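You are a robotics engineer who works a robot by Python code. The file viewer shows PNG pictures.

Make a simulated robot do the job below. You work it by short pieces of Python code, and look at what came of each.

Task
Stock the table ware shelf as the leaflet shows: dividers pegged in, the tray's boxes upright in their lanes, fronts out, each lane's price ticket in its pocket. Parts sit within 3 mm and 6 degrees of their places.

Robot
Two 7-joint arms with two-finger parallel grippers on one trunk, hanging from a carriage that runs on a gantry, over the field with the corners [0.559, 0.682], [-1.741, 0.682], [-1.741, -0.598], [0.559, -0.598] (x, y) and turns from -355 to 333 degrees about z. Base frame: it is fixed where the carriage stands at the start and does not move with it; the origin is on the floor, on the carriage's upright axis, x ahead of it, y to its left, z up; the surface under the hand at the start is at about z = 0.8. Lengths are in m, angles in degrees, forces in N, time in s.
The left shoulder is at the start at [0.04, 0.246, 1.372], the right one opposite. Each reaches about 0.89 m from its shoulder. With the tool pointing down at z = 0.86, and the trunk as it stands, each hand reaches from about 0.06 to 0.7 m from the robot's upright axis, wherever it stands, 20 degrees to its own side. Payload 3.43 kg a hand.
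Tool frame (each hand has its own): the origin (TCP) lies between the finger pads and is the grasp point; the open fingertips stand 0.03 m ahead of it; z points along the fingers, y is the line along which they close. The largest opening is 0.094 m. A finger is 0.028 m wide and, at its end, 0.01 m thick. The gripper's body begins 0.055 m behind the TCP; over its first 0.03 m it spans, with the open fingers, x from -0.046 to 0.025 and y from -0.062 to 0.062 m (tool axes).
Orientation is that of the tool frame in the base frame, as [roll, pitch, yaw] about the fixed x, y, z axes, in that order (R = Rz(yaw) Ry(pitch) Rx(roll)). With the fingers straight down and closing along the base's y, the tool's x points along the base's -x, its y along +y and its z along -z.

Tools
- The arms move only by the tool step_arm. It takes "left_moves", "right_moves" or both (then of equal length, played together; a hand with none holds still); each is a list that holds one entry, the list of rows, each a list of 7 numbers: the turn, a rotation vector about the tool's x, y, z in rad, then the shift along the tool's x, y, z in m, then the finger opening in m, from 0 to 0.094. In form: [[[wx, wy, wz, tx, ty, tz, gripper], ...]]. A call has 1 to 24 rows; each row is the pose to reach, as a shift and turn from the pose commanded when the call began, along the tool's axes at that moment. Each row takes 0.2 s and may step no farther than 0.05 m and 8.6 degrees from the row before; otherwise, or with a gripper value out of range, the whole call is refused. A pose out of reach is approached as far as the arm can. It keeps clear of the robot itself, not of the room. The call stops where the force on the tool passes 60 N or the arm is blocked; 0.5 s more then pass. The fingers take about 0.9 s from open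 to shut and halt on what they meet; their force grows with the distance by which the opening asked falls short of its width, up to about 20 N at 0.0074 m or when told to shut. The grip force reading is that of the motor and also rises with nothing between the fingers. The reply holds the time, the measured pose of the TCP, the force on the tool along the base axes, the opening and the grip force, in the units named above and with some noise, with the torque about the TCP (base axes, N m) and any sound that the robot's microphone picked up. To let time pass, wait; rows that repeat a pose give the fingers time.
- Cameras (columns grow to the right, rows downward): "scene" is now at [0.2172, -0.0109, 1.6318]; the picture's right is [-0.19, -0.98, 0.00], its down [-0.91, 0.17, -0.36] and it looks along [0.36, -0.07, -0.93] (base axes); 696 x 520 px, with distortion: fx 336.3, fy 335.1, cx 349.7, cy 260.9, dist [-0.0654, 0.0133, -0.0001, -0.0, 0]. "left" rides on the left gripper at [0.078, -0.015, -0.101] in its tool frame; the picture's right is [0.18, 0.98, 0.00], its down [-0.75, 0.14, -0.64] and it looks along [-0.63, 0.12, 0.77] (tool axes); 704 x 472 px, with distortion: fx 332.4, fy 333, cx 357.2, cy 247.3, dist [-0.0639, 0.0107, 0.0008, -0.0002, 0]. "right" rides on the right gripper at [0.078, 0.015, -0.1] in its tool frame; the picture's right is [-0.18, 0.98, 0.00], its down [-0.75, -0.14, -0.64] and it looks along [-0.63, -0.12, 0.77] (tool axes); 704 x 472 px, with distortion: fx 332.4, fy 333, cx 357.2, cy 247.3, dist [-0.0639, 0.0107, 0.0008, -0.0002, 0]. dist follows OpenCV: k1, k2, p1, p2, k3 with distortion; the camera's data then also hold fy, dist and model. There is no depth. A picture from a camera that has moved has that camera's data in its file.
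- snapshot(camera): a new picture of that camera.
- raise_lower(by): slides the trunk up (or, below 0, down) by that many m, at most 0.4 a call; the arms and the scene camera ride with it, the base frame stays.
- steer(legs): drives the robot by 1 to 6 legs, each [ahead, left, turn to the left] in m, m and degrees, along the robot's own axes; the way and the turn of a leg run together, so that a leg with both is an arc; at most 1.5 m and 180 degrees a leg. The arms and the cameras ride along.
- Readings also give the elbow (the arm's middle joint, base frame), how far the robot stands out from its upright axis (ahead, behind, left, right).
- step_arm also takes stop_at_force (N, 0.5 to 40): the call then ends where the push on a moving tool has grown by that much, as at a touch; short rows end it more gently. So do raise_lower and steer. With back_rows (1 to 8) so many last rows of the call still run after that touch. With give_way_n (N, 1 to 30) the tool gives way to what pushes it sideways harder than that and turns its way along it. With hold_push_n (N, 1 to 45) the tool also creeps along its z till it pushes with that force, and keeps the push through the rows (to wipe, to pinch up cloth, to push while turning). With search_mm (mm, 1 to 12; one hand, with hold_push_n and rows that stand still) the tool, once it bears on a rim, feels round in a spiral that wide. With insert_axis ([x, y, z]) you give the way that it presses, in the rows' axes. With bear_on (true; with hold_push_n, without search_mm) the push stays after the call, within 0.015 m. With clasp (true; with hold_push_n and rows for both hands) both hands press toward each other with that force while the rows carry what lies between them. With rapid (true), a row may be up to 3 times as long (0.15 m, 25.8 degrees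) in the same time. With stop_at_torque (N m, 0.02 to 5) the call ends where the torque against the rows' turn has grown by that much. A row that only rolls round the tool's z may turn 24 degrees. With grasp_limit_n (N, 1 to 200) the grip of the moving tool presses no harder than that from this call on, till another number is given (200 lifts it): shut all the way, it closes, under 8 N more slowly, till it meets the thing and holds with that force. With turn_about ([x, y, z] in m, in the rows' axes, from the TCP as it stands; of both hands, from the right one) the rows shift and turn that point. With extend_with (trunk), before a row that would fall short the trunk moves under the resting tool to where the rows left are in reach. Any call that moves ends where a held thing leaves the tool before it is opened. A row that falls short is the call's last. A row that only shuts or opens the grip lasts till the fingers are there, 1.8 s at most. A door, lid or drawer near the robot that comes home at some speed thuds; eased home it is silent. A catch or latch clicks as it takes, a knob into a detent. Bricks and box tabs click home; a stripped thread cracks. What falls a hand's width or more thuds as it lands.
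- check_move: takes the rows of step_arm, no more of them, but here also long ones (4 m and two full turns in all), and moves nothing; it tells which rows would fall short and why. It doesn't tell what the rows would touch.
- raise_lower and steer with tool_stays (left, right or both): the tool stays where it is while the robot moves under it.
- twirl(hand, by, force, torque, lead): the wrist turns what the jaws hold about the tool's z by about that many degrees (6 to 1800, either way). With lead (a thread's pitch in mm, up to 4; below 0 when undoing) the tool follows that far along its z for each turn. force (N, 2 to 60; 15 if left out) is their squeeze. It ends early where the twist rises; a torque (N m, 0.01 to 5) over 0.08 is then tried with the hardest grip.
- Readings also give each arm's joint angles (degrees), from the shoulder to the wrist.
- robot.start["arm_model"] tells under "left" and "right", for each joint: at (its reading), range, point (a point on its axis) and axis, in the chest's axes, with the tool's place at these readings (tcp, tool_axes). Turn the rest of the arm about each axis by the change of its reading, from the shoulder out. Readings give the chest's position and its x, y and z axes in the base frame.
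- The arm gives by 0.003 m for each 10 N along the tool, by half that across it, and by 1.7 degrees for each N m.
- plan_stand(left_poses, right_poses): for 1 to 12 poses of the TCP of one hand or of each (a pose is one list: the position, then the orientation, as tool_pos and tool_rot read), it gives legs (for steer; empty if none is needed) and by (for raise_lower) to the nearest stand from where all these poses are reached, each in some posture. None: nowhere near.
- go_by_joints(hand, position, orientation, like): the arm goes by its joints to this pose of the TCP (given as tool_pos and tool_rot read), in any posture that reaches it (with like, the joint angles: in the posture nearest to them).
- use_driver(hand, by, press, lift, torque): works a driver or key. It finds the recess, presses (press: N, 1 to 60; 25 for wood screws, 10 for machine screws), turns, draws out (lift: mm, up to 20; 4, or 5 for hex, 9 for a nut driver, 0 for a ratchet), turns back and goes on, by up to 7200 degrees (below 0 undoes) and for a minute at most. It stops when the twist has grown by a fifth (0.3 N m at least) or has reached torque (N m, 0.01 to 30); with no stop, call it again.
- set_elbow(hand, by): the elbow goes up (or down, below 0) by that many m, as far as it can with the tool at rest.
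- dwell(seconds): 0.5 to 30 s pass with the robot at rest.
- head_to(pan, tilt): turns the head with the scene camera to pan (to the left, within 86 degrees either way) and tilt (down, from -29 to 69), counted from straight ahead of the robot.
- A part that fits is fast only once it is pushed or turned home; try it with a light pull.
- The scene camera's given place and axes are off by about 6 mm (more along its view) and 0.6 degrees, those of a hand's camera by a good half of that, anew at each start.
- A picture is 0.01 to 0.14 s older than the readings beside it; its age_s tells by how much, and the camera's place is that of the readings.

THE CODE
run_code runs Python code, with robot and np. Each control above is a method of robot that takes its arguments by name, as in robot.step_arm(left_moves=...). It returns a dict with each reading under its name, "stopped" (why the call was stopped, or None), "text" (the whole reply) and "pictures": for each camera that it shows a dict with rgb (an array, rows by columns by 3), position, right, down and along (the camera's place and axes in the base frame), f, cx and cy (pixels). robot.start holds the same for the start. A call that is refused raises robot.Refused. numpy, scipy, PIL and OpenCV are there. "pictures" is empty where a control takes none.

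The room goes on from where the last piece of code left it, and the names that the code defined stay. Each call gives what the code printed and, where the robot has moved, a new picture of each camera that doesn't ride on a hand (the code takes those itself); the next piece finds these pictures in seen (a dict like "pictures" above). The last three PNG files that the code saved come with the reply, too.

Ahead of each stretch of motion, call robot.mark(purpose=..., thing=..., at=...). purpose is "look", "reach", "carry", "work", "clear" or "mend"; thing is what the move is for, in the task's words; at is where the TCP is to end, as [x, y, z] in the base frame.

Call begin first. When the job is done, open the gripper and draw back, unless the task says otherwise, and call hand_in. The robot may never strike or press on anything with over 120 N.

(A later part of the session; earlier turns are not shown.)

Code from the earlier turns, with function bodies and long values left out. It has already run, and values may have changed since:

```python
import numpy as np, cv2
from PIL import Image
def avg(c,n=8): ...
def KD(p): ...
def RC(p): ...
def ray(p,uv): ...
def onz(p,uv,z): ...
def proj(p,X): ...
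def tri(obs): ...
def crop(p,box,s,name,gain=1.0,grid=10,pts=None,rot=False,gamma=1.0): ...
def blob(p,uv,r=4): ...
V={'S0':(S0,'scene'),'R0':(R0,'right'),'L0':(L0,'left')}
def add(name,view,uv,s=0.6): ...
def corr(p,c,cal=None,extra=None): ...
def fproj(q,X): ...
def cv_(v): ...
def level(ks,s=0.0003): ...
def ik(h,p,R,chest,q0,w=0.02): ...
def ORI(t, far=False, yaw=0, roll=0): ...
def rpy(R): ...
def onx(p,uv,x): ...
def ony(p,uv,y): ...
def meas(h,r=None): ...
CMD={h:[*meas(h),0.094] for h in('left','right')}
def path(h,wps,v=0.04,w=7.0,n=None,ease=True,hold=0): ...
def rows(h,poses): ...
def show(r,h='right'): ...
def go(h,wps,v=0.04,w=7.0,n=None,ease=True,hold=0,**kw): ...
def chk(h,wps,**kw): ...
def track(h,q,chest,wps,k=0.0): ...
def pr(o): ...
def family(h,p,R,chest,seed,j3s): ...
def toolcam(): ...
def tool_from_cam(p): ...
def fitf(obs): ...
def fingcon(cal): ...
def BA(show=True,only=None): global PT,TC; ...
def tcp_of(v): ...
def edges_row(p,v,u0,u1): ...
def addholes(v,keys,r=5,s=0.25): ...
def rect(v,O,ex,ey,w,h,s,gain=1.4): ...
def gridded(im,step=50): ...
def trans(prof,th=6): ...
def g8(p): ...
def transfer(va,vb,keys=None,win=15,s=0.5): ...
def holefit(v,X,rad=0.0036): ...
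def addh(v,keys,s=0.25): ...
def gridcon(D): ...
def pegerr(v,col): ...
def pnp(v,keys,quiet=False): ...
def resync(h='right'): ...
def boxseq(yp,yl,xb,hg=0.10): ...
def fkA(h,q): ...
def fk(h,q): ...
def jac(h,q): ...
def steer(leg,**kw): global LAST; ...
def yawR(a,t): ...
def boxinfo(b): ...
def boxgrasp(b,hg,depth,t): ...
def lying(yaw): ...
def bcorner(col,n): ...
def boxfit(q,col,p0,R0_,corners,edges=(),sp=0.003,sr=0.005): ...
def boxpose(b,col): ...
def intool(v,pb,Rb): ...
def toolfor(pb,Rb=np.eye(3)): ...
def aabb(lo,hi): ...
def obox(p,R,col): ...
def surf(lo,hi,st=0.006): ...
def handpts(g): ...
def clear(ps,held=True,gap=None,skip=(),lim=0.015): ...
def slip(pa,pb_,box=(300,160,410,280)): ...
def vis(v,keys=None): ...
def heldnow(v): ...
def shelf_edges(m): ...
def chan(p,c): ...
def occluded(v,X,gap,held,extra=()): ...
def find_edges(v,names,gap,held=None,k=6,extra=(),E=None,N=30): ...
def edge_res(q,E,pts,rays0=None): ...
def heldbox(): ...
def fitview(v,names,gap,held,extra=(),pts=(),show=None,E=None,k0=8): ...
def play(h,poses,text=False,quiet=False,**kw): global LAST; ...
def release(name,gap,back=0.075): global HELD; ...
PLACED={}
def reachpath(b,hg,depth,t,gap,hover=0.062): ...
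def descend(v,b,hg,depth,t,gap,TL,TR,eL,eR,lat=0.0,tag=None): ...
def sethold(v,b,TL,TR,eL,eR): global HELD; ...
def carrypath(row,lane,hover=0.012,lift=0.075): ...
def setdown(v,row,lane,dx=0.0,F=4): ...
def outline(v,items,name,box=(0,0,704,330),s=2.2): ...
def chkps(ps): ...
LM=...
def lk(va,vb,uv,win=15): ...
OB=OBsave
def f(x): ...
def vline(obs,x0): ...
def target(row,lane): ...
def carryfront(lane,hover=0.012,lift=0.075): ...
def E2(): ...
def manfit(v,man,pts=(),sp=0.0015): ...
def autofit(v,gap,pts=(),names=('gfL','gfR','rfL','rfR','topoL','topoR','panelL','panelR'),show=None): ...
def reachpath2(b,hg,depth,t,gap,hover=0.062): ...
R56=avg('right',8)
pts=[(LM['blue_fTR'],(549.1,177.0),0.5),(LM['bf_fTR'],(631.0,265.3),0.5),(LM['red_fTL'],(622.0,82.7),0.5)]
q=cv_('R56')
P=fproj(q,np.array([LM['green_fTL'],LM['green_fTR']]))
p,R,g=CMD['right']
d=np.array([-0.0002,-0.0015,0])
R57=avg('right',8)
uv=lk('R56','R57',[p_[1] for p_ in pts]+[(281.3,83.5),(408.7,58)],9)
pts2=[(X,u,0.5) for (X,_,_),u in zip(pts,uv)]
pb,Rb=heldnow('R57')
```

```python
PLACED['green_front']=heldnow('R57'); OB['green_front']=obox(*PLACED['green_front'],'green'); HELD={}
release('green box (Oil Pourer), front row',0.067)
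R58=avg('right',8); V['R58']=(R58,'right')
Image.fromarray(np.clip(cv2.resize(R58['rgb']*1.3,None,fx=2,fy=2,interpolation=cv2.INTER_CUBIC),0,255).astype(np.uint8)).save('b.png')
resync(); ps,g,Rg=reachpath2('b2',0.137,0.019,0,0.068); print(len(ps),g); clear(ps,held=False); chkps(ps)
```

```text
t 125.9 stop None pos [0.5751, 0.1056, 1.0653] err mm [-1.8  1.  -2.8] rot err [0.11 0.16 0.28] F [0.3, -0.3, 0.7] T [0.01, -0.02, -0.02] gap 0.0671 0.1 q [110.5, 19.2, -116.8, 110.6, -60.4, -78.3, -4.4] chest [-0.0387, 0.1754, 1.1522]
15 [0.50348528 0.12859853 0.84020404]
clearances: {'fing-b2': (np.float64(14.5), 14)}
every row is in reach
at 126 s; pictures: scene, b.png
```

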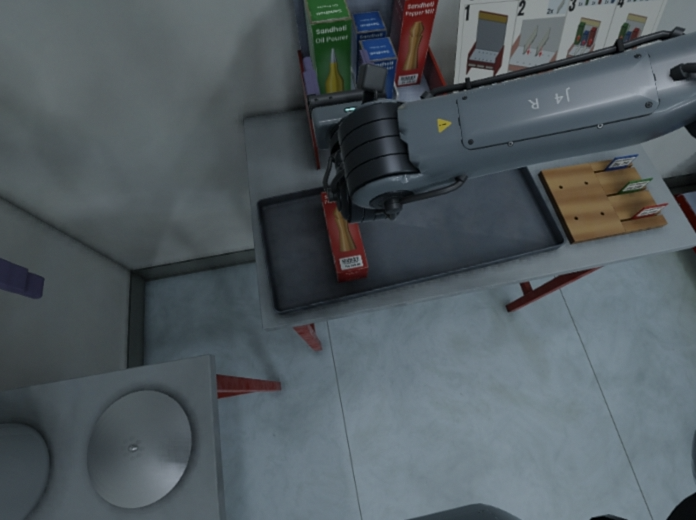

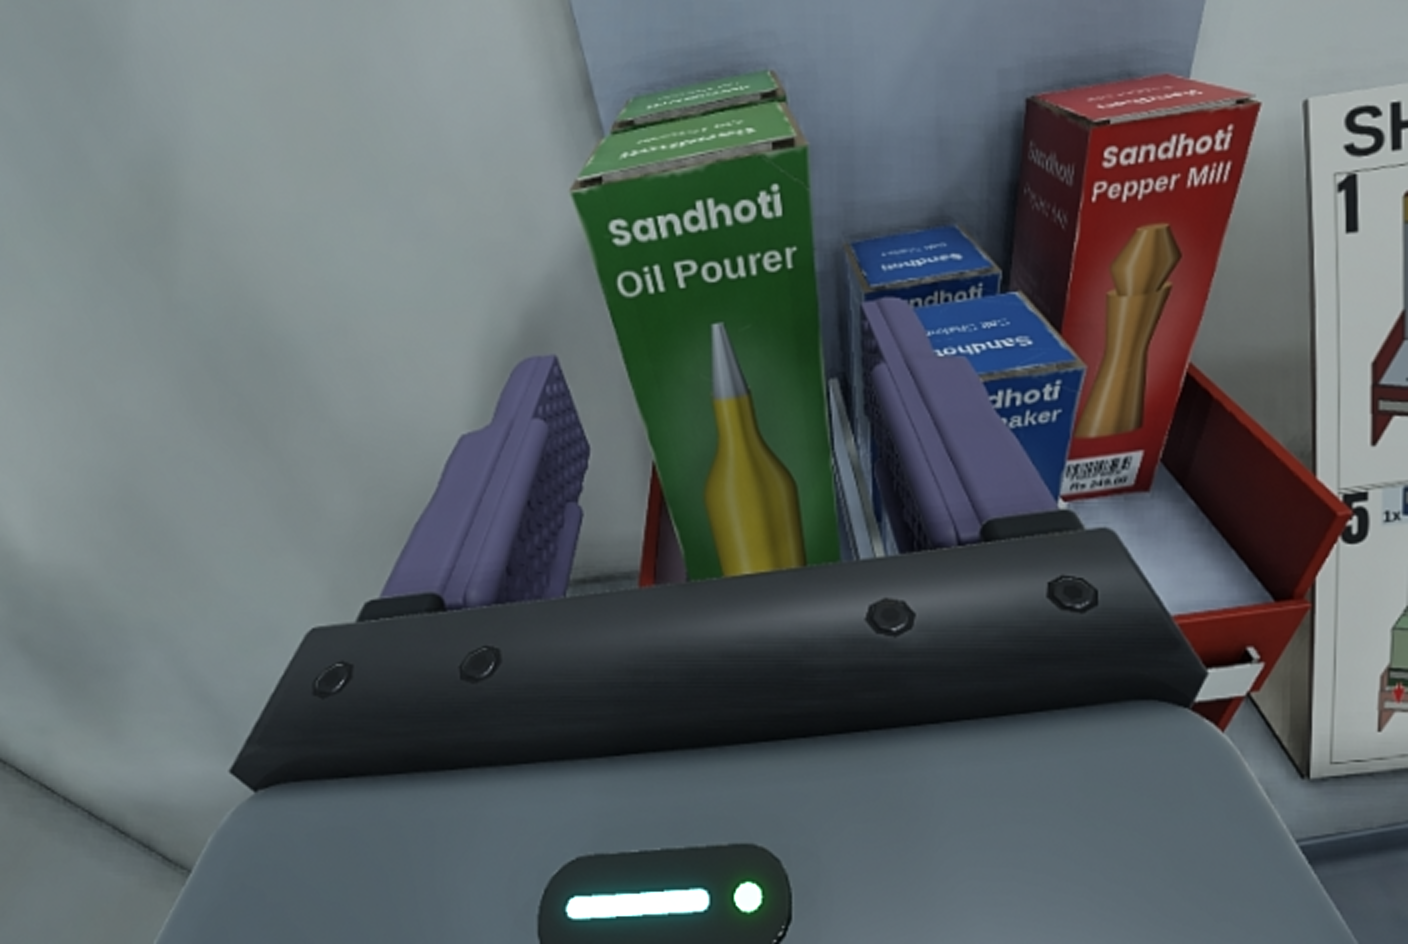

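```python
autofit('R58',0.067,pts=[(LM['blue_fTR'],(500.7,135.5),1.0),(LM['bf_fTR'],(542.8,181.5),1.0),(LM['red_fTL'],(546,63.5),1.0)],names=('rfL','rfR','topoR','panelL','panelR'))
pb,Rb=PLACED['green_front']; q=cv_('R58')
P=fproj(q,np.array([pb+Rb@bcorner('green',n) for n in('fTL','fTR','bTR')]+[LM['green_fTL'],LM['green_fTR'],LM['blue_fTR'],LM['bf_fTR'],LM['red_fTL']])); print(P.round(1))
crop(R58,(270,20,570,200),4.6,'a.png',1.5,pts=P)
robot.mark(purpose='reach',thing='red box (Pepper Mill), front row',at=g.tolist())
r=play('right',ps)
R59=avg('right',8); V['R59']=(R59,'right')
pb,Rb=boxpose('b2','red'); P=fproj(cv_('R59'),np.array([pb+Rb@bcorner('red',n) for n in('fTL','fTR')])); print(P)
crop(R59,(200,40,480,310),5,'b.png',1.3,pts=P)
```

```text
fit R58 [-0.02  0.09 -0.08] [-1.3 -0.1 -0.5] sd [0.4 0.6 0.7] {'rfL': (25, -0.1), 'rfR': (40, 0.1), 'topoR': (16, -0.1), 'panelL': (9, 0.0), 'panelR': (6, -0.0)}
[[285.   93.8]
 [403.3  70.7]
 [392.5  50.2]
 [304.6  66.6]
 [392.8  48.9]
 [499.8 135.6]
 [541.2 182.7]
 [544.5  63.3]]
t 129.1 stop None pos [0.4979, 0.1277, 0.9031] err mm [-1.6 -0.9  0.9] rot err [ 0.1   0.1  -0.05] F [0.5, 0.3, 1.2] T [0.01, 0.0, -0.02] gap 0.0671 0.0 q [107.1, 9.1, -114.5, 80.5, -71.2, 20.3, -19.7] chest [-0.039, 0.1746, 1.1539]
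[[286.63655323 122.63778003]
 [405.17174961 100.68115732]]
at 129 s; pictures: scene, a.png, b.png
```

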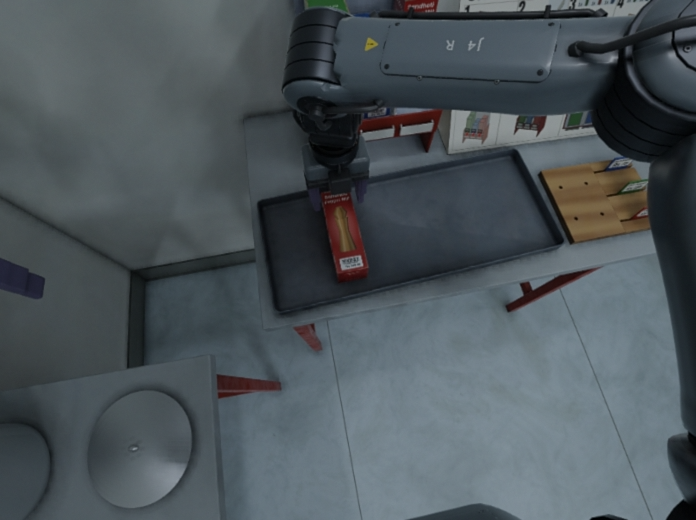

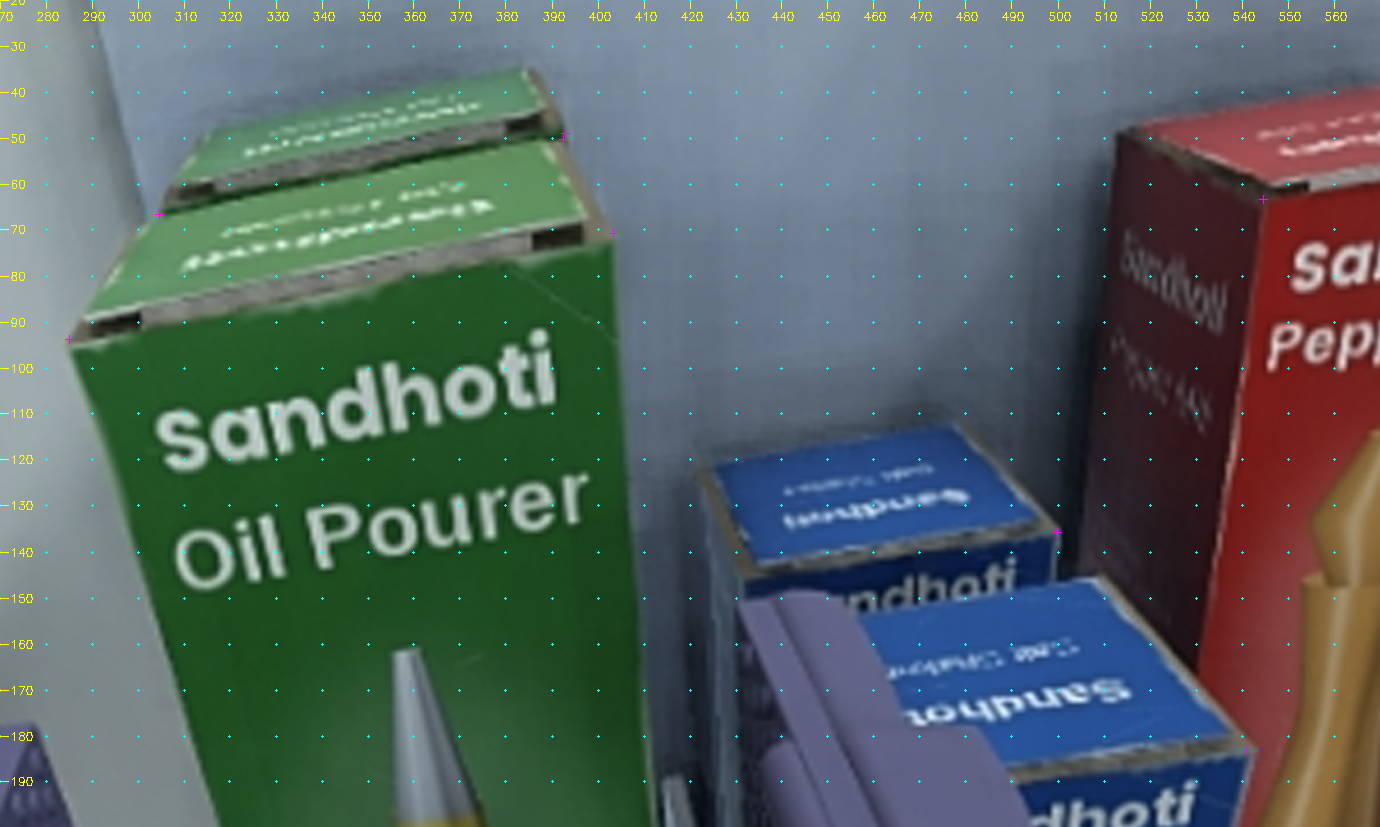

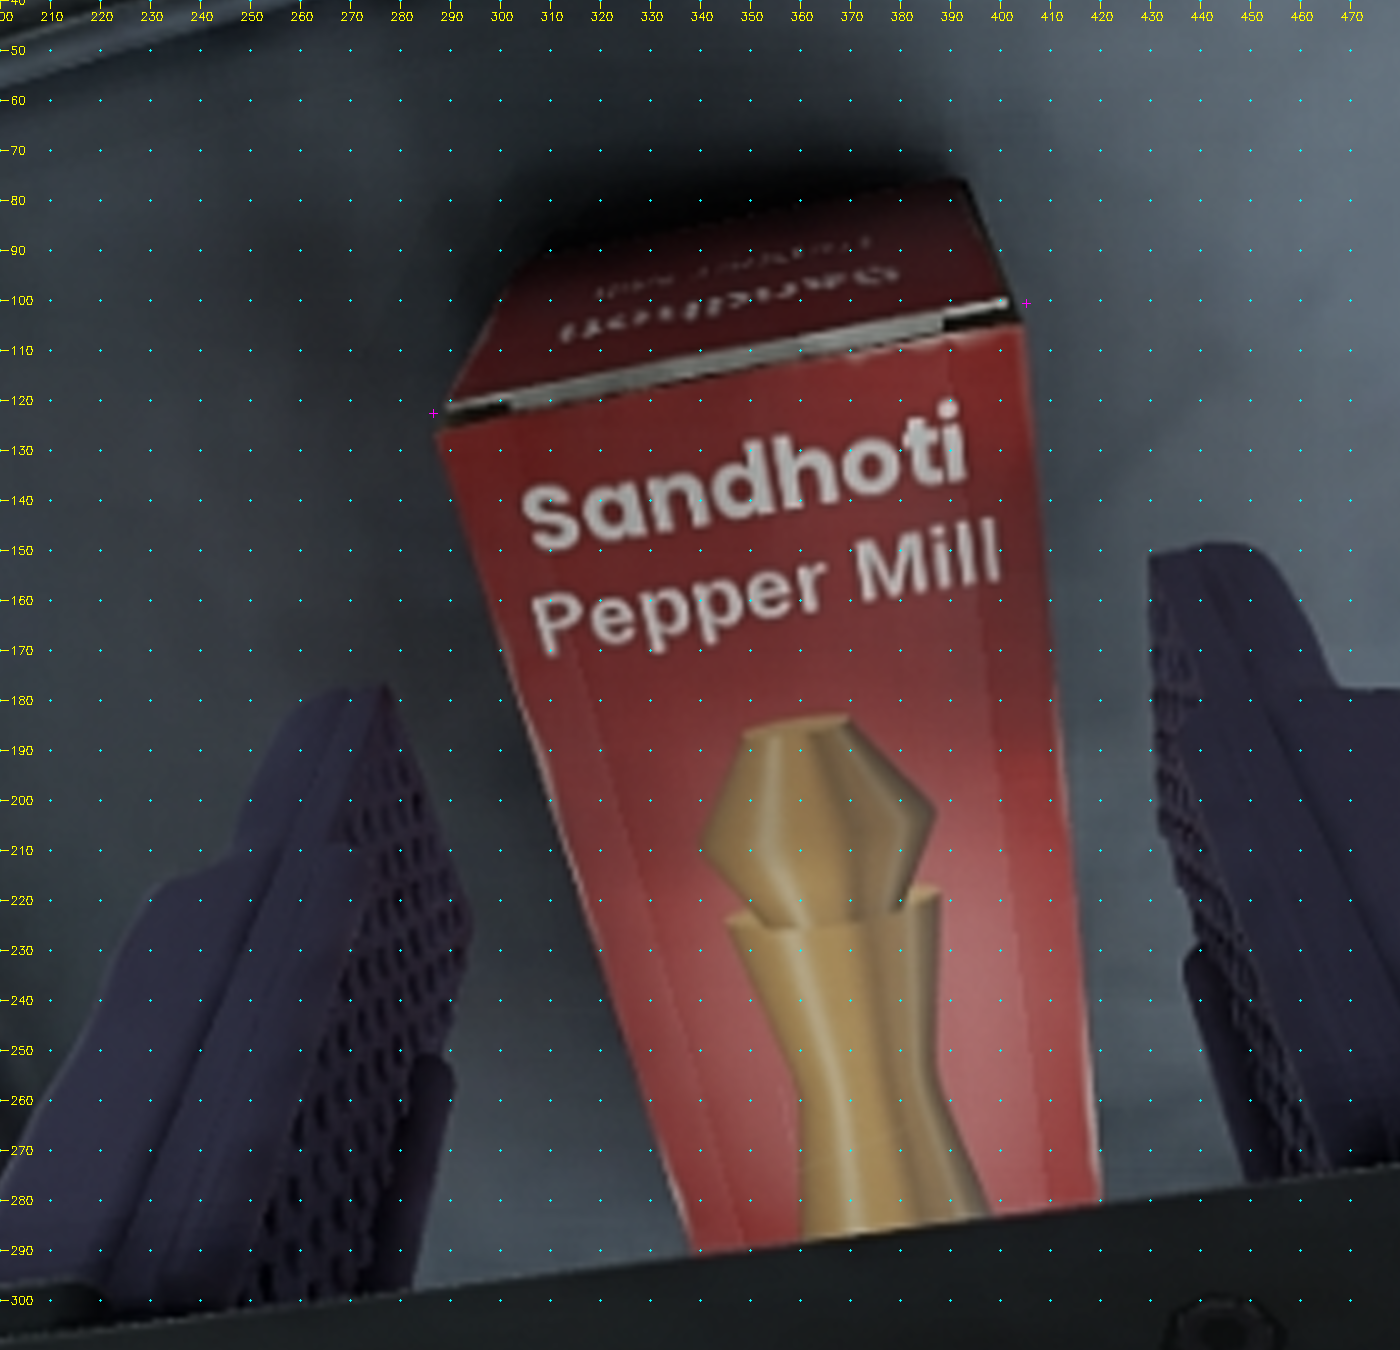

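```python
ps=descend('R59','b2',0.137,0.019,0,0.068,(286.7,126.5),(404.5,105),(338,290),(420.5,280))
r=play('right',ps)
R60=avg('right',6); V['R60']=(R60,'right')
crop(R60,(200,40,480,310),5,'a.png',1.3)
```

```text
boxfit [-0.01  0.02  0.04] [-1.6  0.4  0.5] res [-0.1  0.1  0.2 -0.2  0.1 -0.3]
yaw 0.68 move [  3.9   0.3 -64. ]
t 130.6 stop None pos [0.5033, 0.1283, 0.8403] err mm [-0.1 -0.6  2.1] rot err [ 0.35 -0.1  -0.  ] F [-1.1, 0.2, 0.1] T [-0.01, 0.01, 0.03] gap 0.0671 0.0 q [100.8, 7.6, -117.1, 76.9, -67.0, 16.0, -20.8] chest [-0.039, 0.1746, 1.1539]
at 131 s; pictures: scene, a.png
```

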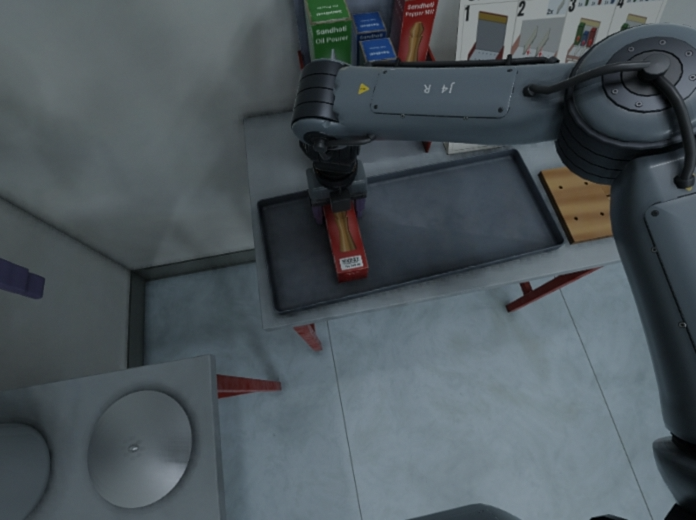

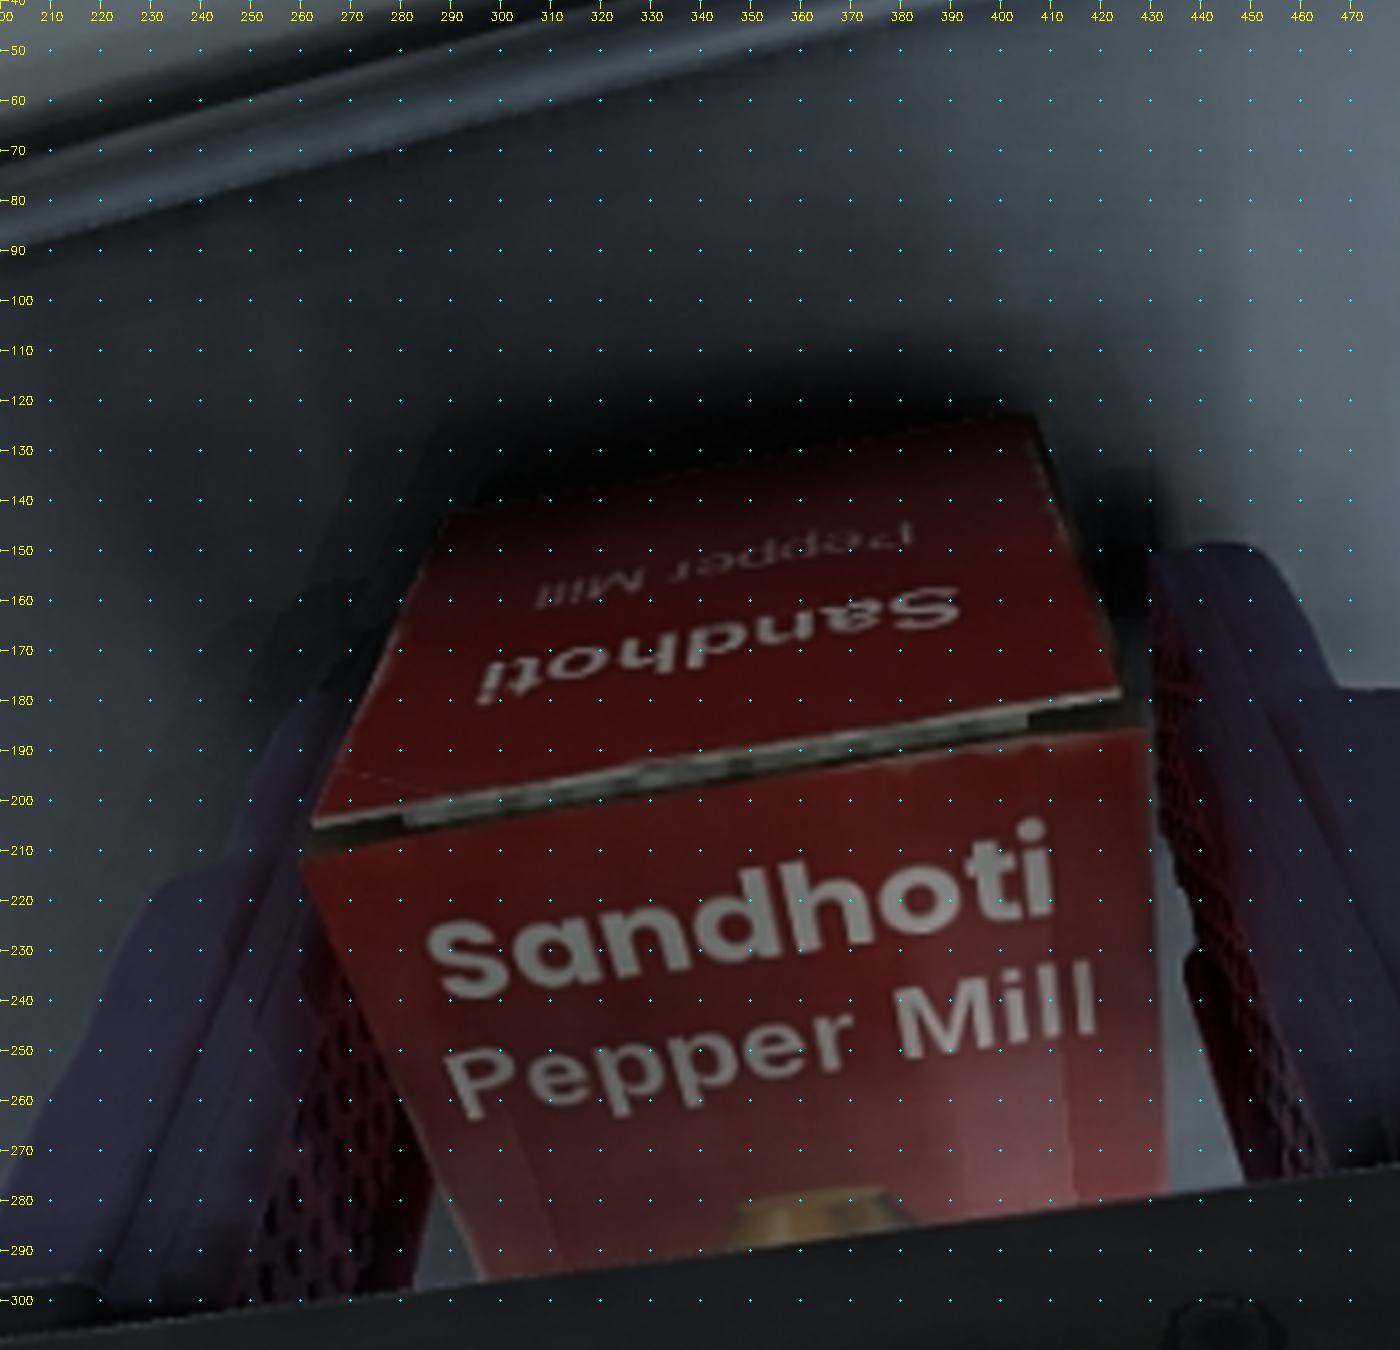

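```python
p,R,g=CMD['right']
r=play('right',[(p,R,0.035)])
sethold('R60','b2',(259.6,212),(429.3,185),(296.3,296),(433.5,278))
R61=avg('right',6); V['R61']=(R61,'right')
crop(R61,(200,40,480,310),5,'a.png',1.3)
resync(); ps,tp,tR=carryfront('red'); print(len(ps),tp,rpy(tR)); clear(ps,gap=0.058); chkps(ps)
```

```text
t 131.4 stop None pos [0.5032, 0.128, 0.8402] err mm [-0.2 -0.9  2. ] rot err [ 0.35 -0.1  -0.  ] F [-0.4, 0.3, -0.2] T [0.03, 0.01, -0.02] gap 0.0594 19.8 q [100.8, 7.7, -117.1, 76.9, -67.0, 16.0, -20.8] chest [-0.039, 0.1745, 1.1539]
boxfit [ 0.  0. -0.] [-1.1 -0.1 -0. ] res [ 0.  -0.1 -0.1  0.1 -0.   0.1]
held [-0.1386  0.      0.0106] pitch 0.09
21 [ 0.64843306 -0.04629964  1.05785245] [  0.         -89.91251301 179.9164705 ]
clearances: {'held-table': (np.float64(5.9), 1), 'held-rail': (np.float64(6.5), 21), 'held-floor': (np.float64(12.0), 21), 'held-sideR': (np.float64(12.6), 20), 'held-d2': (np.float64(13.2), 20), 'fing-table': (np.float64(14.7), 1), 'held-red_back': (np.float64(14.9), 20)}
every row is in reach
at 131 s; pictures: scene, a.png
```

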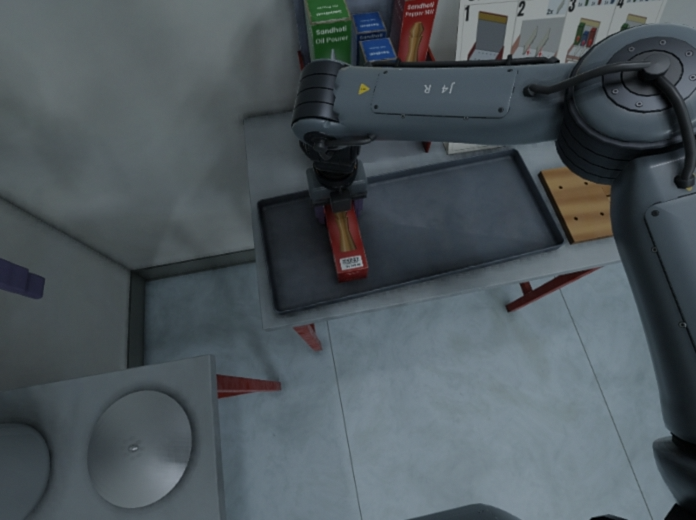

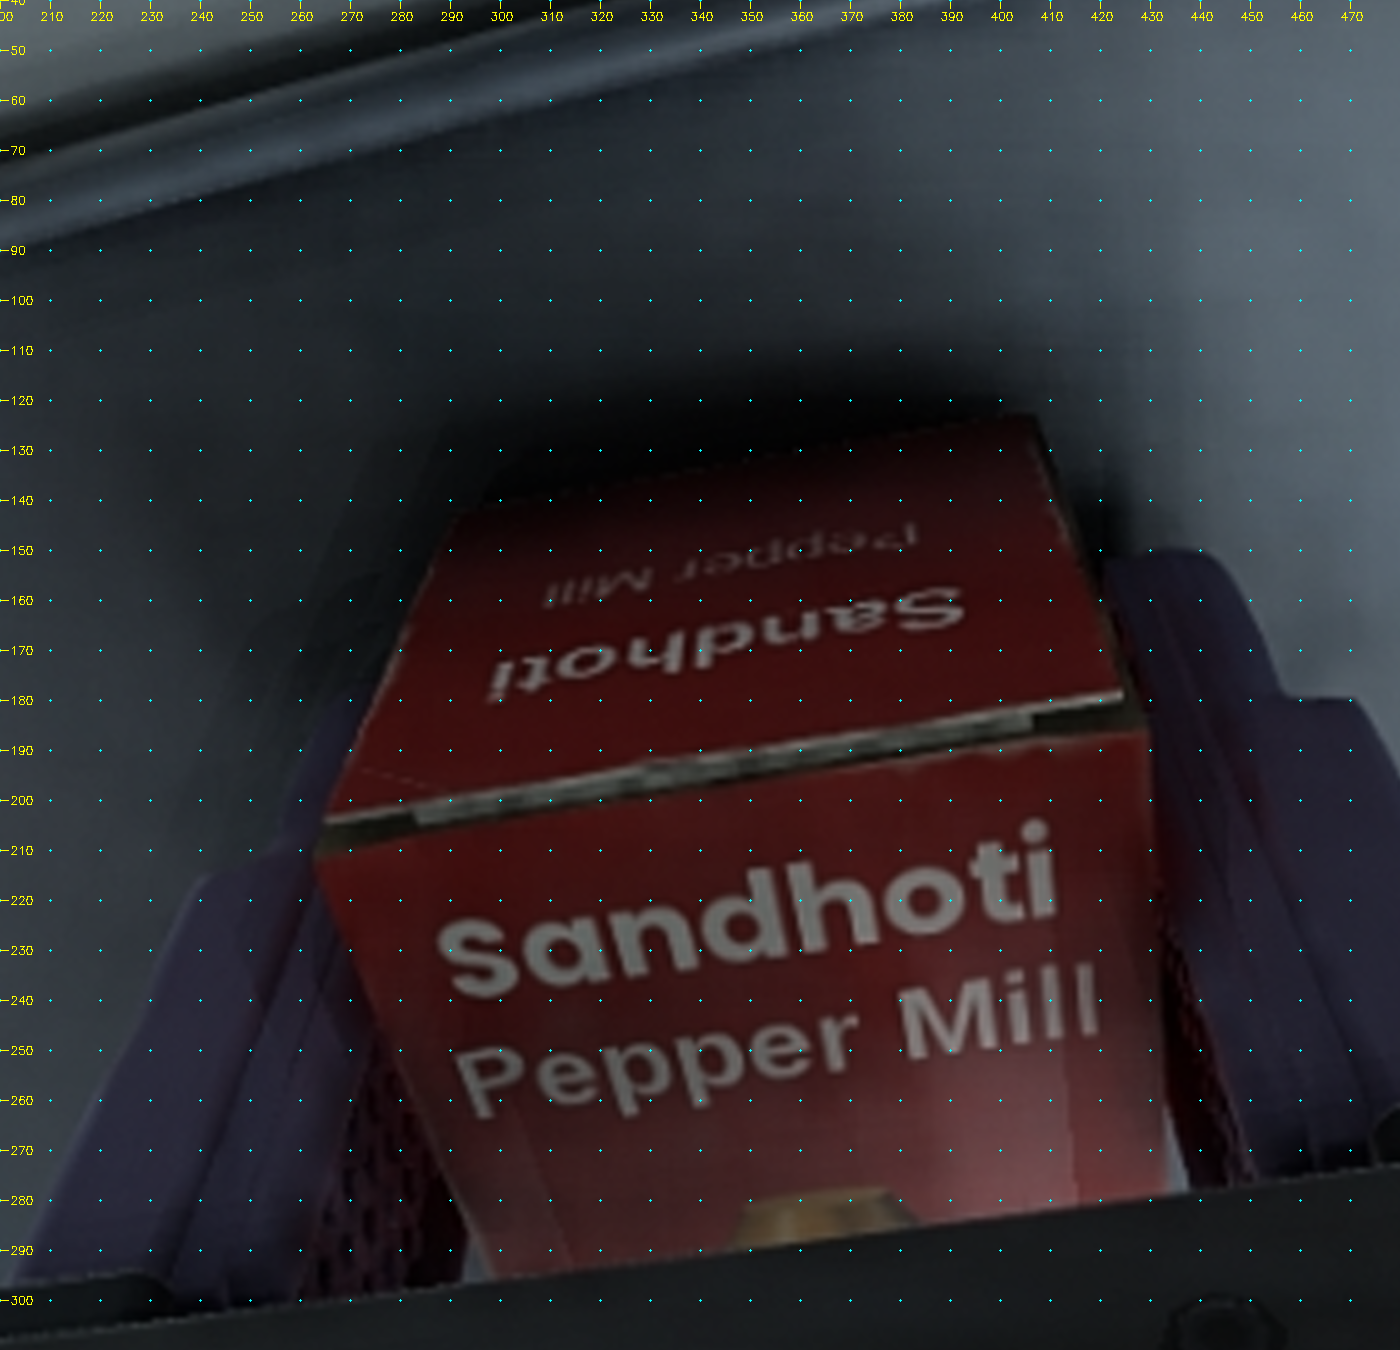

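```python
robot.mark(purpose='carry',thing='red box (Pepper Mill), front row',at=tp.tolist())
r=play('right',ps+[ps[-1]])
R62=avg('right',8); V['R62']=(R62,'right')
_=slip(R61,R62,(280,200,425,275))
pb,Rb=PLACED['green_front']
LM['gf_fTL']=pb+Rb@bcorner('green','fTL'); LM['gf_fTR']=pb+Rb@bcorner('green','fTR')
keys=['blue_fTL','blue_fTR','bf_fTL','bf_fTR','red_fTL','gf_fTR','green_fTR','wallR']
P=fproj(cv_('R62'),np.array([LM[k] for k in keys])); print(dict(zip(keys,P.round(1))))
crop(R62,(0,0,704,400),2.2,'a.png',1.4,grid=0,pts=P)
```

```text
t 136.0 stop None pos [0.6488, -0.0469, 1.0697] err mm [ 0.4 -0.6 -0.2] rot err [0.3  0.1  0.18] F [-0.1, 0.6, -1.7] T [0.01, -0.01, 0.01] gap 0.0594 19.9 q [105.2, 47.1, -125.8, 106.4, 21.6, -56.4, -84.0] chest [-0.0393, 0.1749, 1.1521]
slip px upper [ 0.02 -0.03] lower [ 0.05 -0.03]
{'blue_fTL': array([209.1, 243.7]), 'blue_fTR': array([284.9, 231.9]), 'bf_fTL': array([159.5, 337.1]), 'bf_fTR': array([259.9, 326.7]), 'red_fTL': array([300.2, 157.4]), 'gf_fTR': array([ -4.5, 226.5]), 'green_fTR': array([109.7, 149.3]), 'wallR': array([480.1, 393.6])}
at 136 s; pictures: scene, a.png
```

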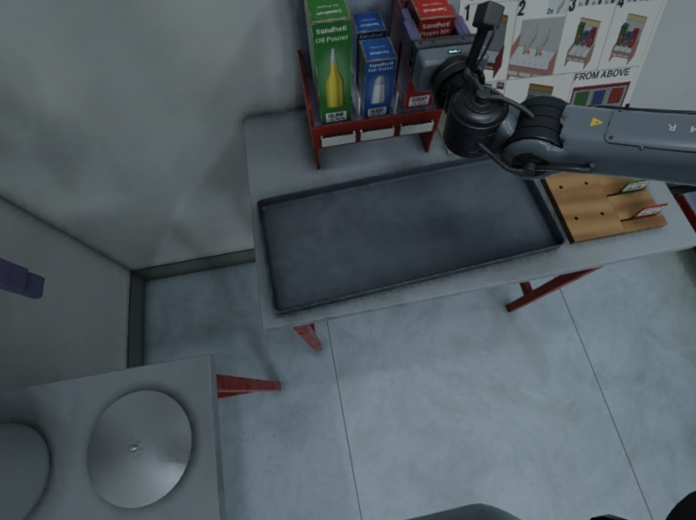

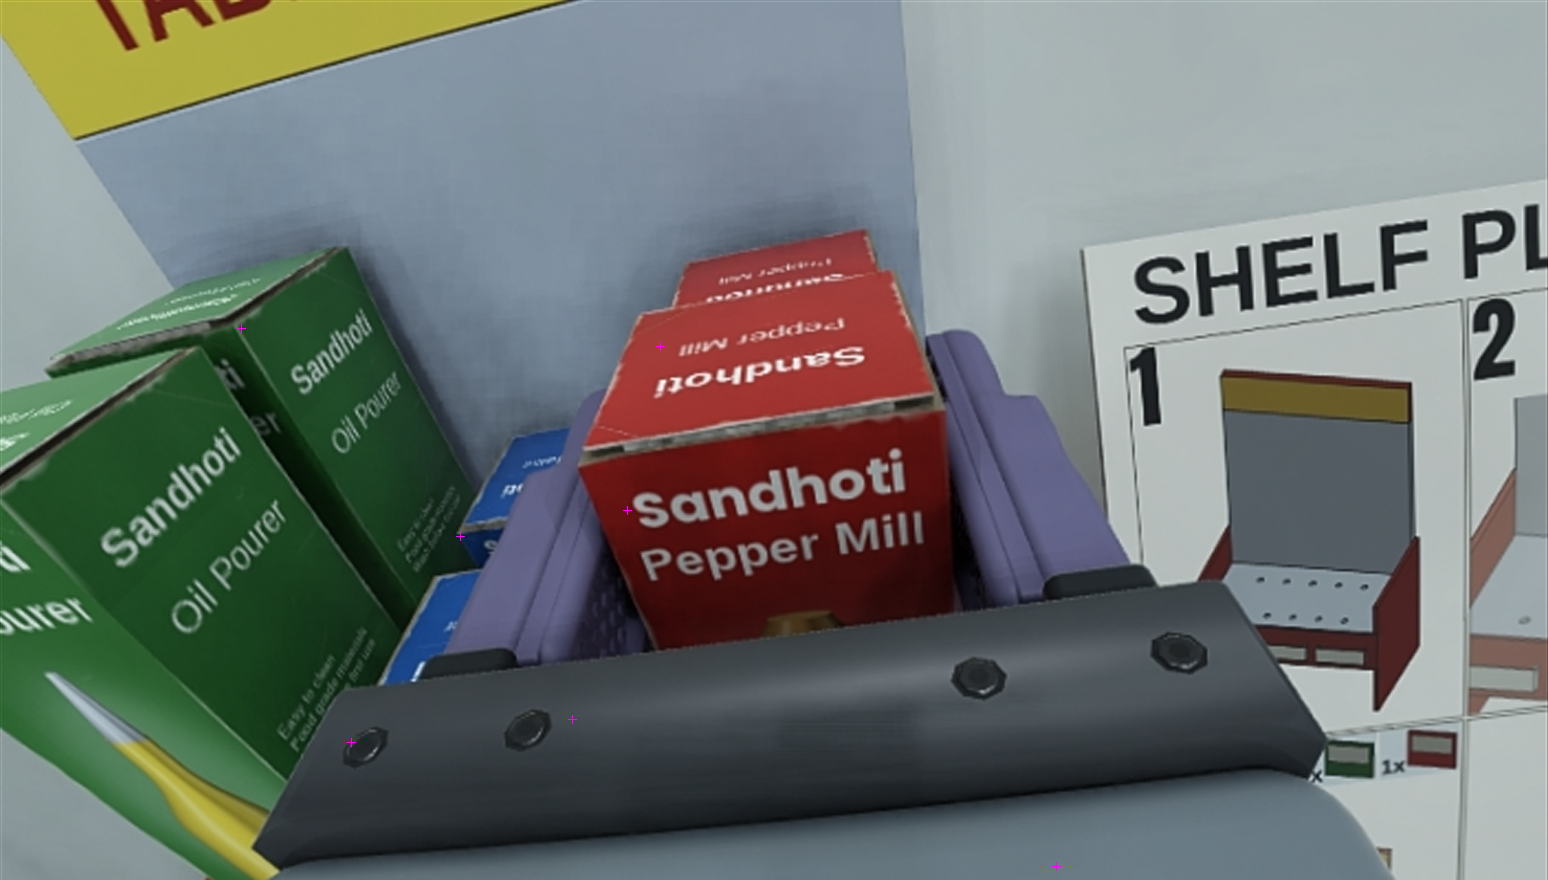

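```python
autofit('R62',0.0594,names=('panelL','panelR'),show='b.png')
keys=['blue_fTL','green_fTR','green_fTL']
pbk,Rbk=PLACED['red_back']; pg,Rg_=PLACED['green_back']; pgf,Rgf=PLACED['green_front']
X=[LM[k] for k in keys]+[pg+Rg_@bcorner('green','bTR'),pgf+Rgf@bcorner('green','bTR'),pbk+Rbk@bcorner('red','bTL'),pbk+Rbk@bcorner('red','bTR')]
P=fproj(cv_('R62'),np.array(X)); print(P.round(1))
crop(R62,(0,90,260,290),5.6,'a.png',1.5,pts=P)
pb,Rb=heldnow('R62'); print((pb-target('front','red'))*1000, rpy(Rb))
```

```text
fit R62 [-0.01  0.   -0.02] [-1.2 -0.5  0.1] sd [0.5 0.5 1.8] {'panelL': (9, 0.0), 'panelR': (14, -0.0)}
[[209.  242.6]
 [110.3 148.5]
 [ 23.6 169. ]
 [156.3 110.9]
 [ 90.7 157.4]
 [310.7 120.6]
 [393.9 105. ]]
[-0.52916189  0.16384183 12.42202428] [0.24765907 0.00977895 0.17302247]
at 136 s; pictures: b.png, a.png
```

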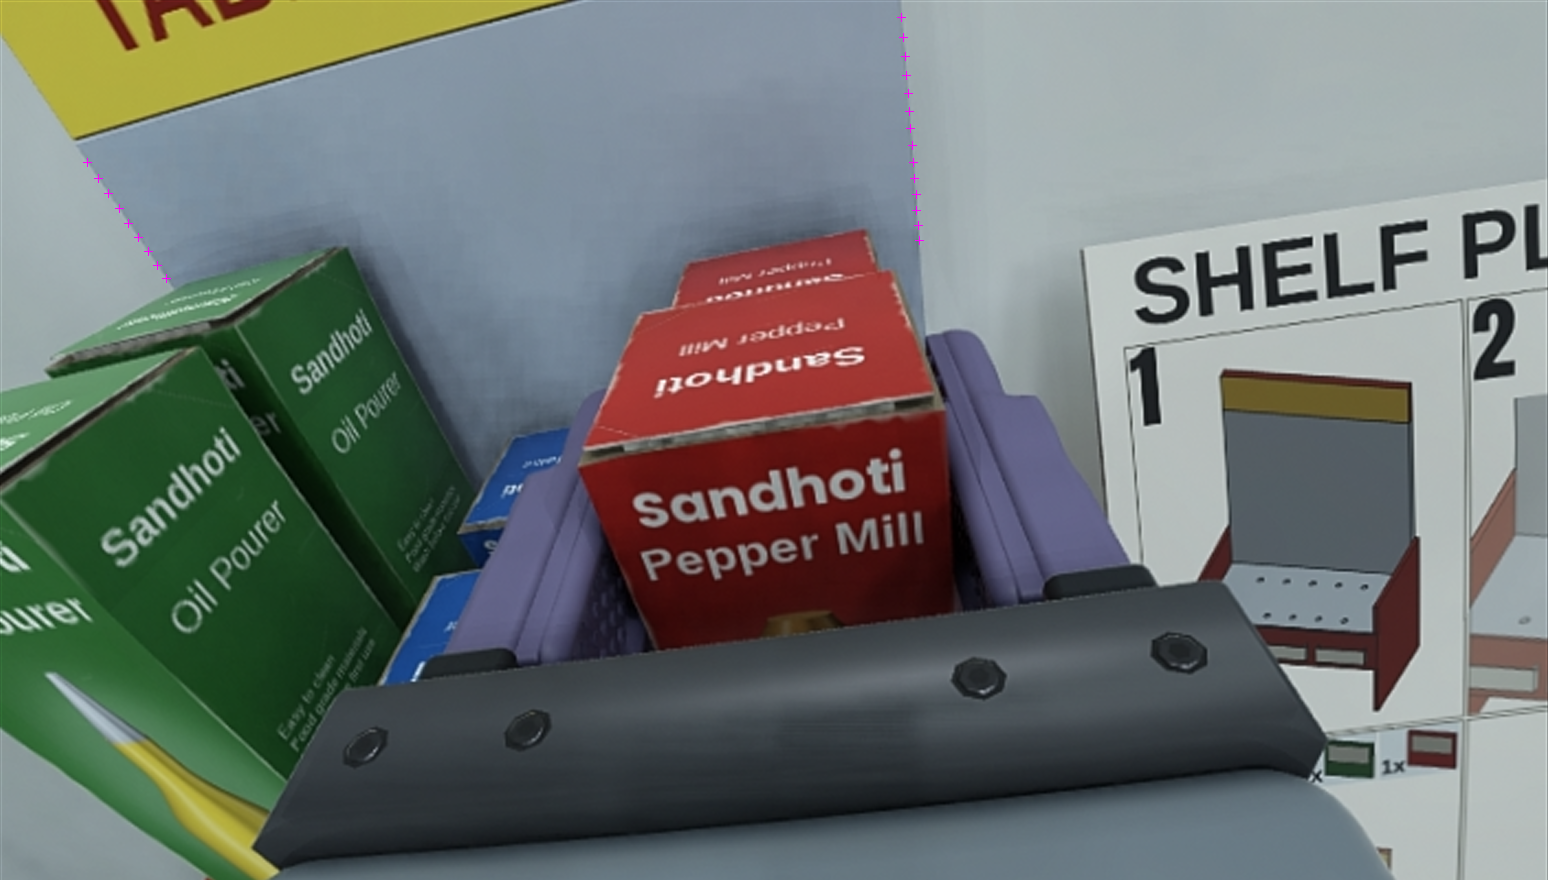

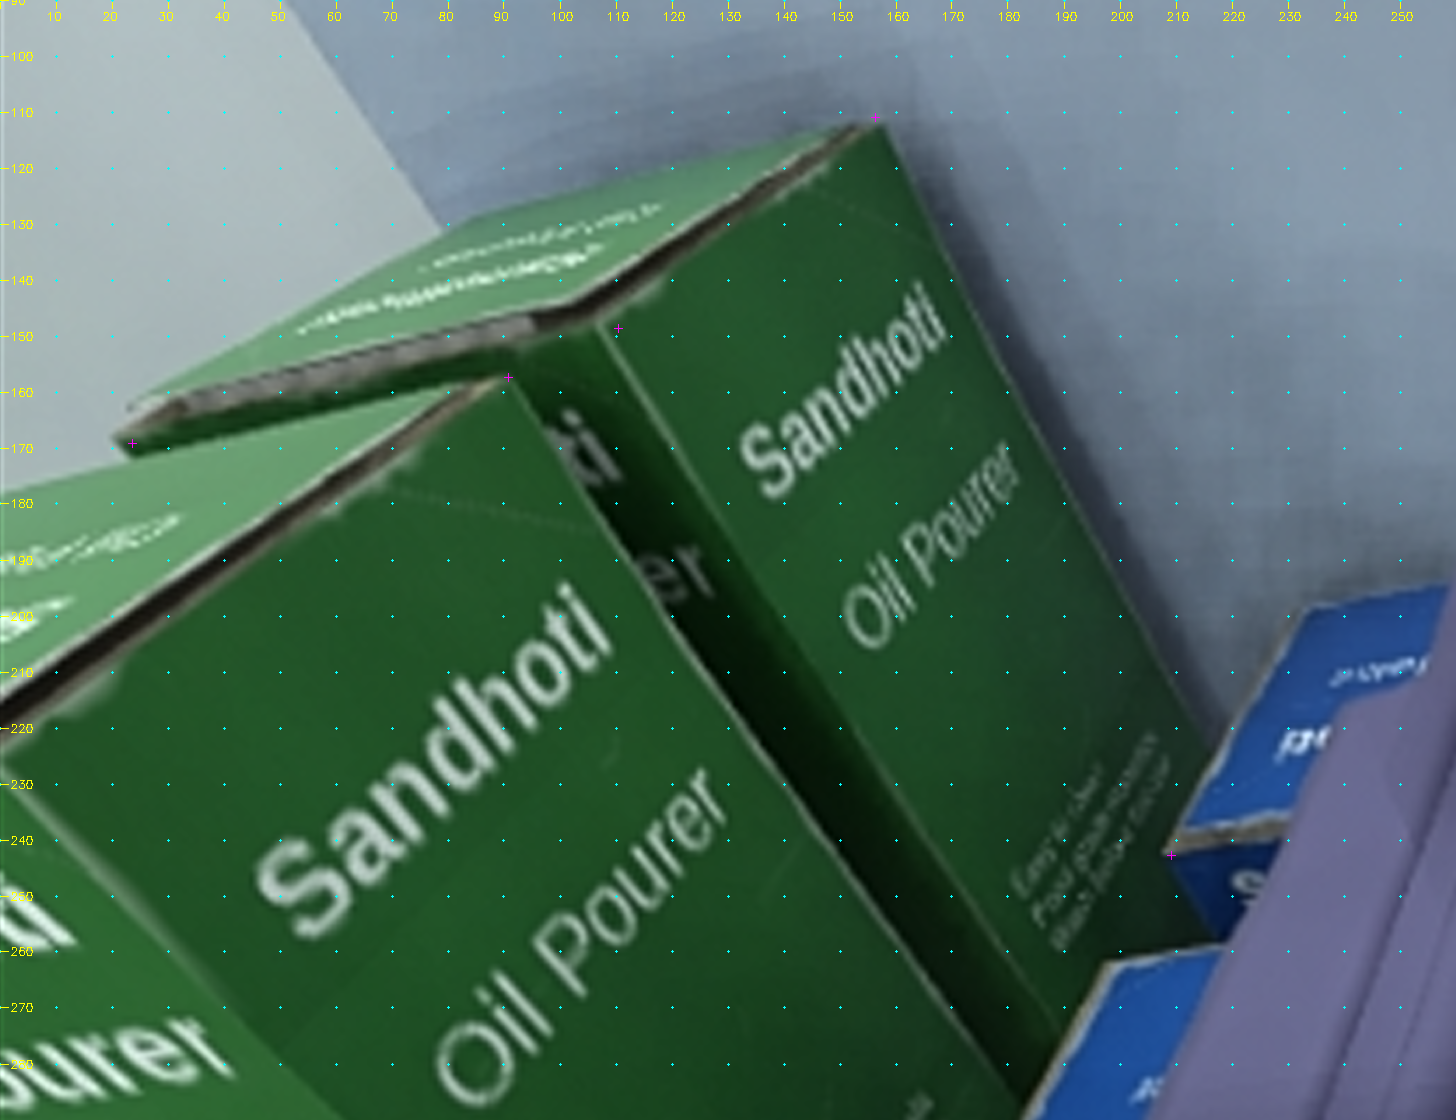

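```python
pts=[(LM['blue_fTL'],(207.6,242.0),0.6),(X[3],(157,111.5),1.0),(X[4],(91,157),1.0),(LM['green_fTR']+[-0.001,0,0.0012],(106.5,147.5),1.5)]
autofit('R62',0.0594,pts=pts,names=('panelL','panelR'))
r=setdown('R62','front','red')
R63=avg('right',8); V['R63']=(R63,'right'); resync()
_=slip(R62,R63,(280,200,425,275))
autofit('R63',0.0594,names=('panelL','panelR'))
P=fproj(cv_('R63'),np.array([p_[0] for p_ in pts]+[X[5],X[6],LM['red_fTL']])); print(P.round(1))
crop(R63,(0,60,260,270),5.6,'a.png',1.5,pts=P)
crop(R63,(240,60,460,230),6,'b.png',1.5,pts=P)
pb,Rb=heldnow('R63'); print((pb-target('front','red'))*1000, rpy(Rb))
```

```text
fit R62 [ 0.    0.   -0.05] [-1.2 -0.6 -0.1] sd [0.4 0.5 0.5] {'panelL': (9, 0.0), 'panelR': (14, -0.0)}
move [  0.5  -0.  -12.3] tilt 0.36
t 138.1 stop stopped in row 8 (right hand): the force on the tool changed by as much as was asked; the commanded pose now lies on the row's line, as far along as the tool got pos [0.649, -0.046, 1.0581] err mm [0.1 0.3 7.2] rot err [0.2  0.07 0.28] F [-0.4, -0.8, -1.4] T [-0.06, -0.01, 0.02] gap 0.0594 19.6 q [100.7, 47.5, -123.0, 105.6, 25.4, -55.7, -89.1] chest [-0.0392, 0.1749, 1.1523]
slip px upper [-0.  0.] lower [-0.  0.]
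fit R63 [-0.    0.01 -0.01] [-0.6 -0.5  0. ] sd [0.4 0.5 1.6] {'panelL': (9, 0.0), 'panelR': (15, 0.0)}
[[201.7 228.8]
 [148.1  93. ]
 [ 76.5 135.3]
 [ 95.1 126. ]
 [307.3 103.4]
 [393.3  86.9]
 [294.4 136.1]]
[-0.09107343  0.4844465   1.48107769] [0.14813129 0.03420183 0.32515108]
at 138 s; pictures: scene, a.png, b.png
```

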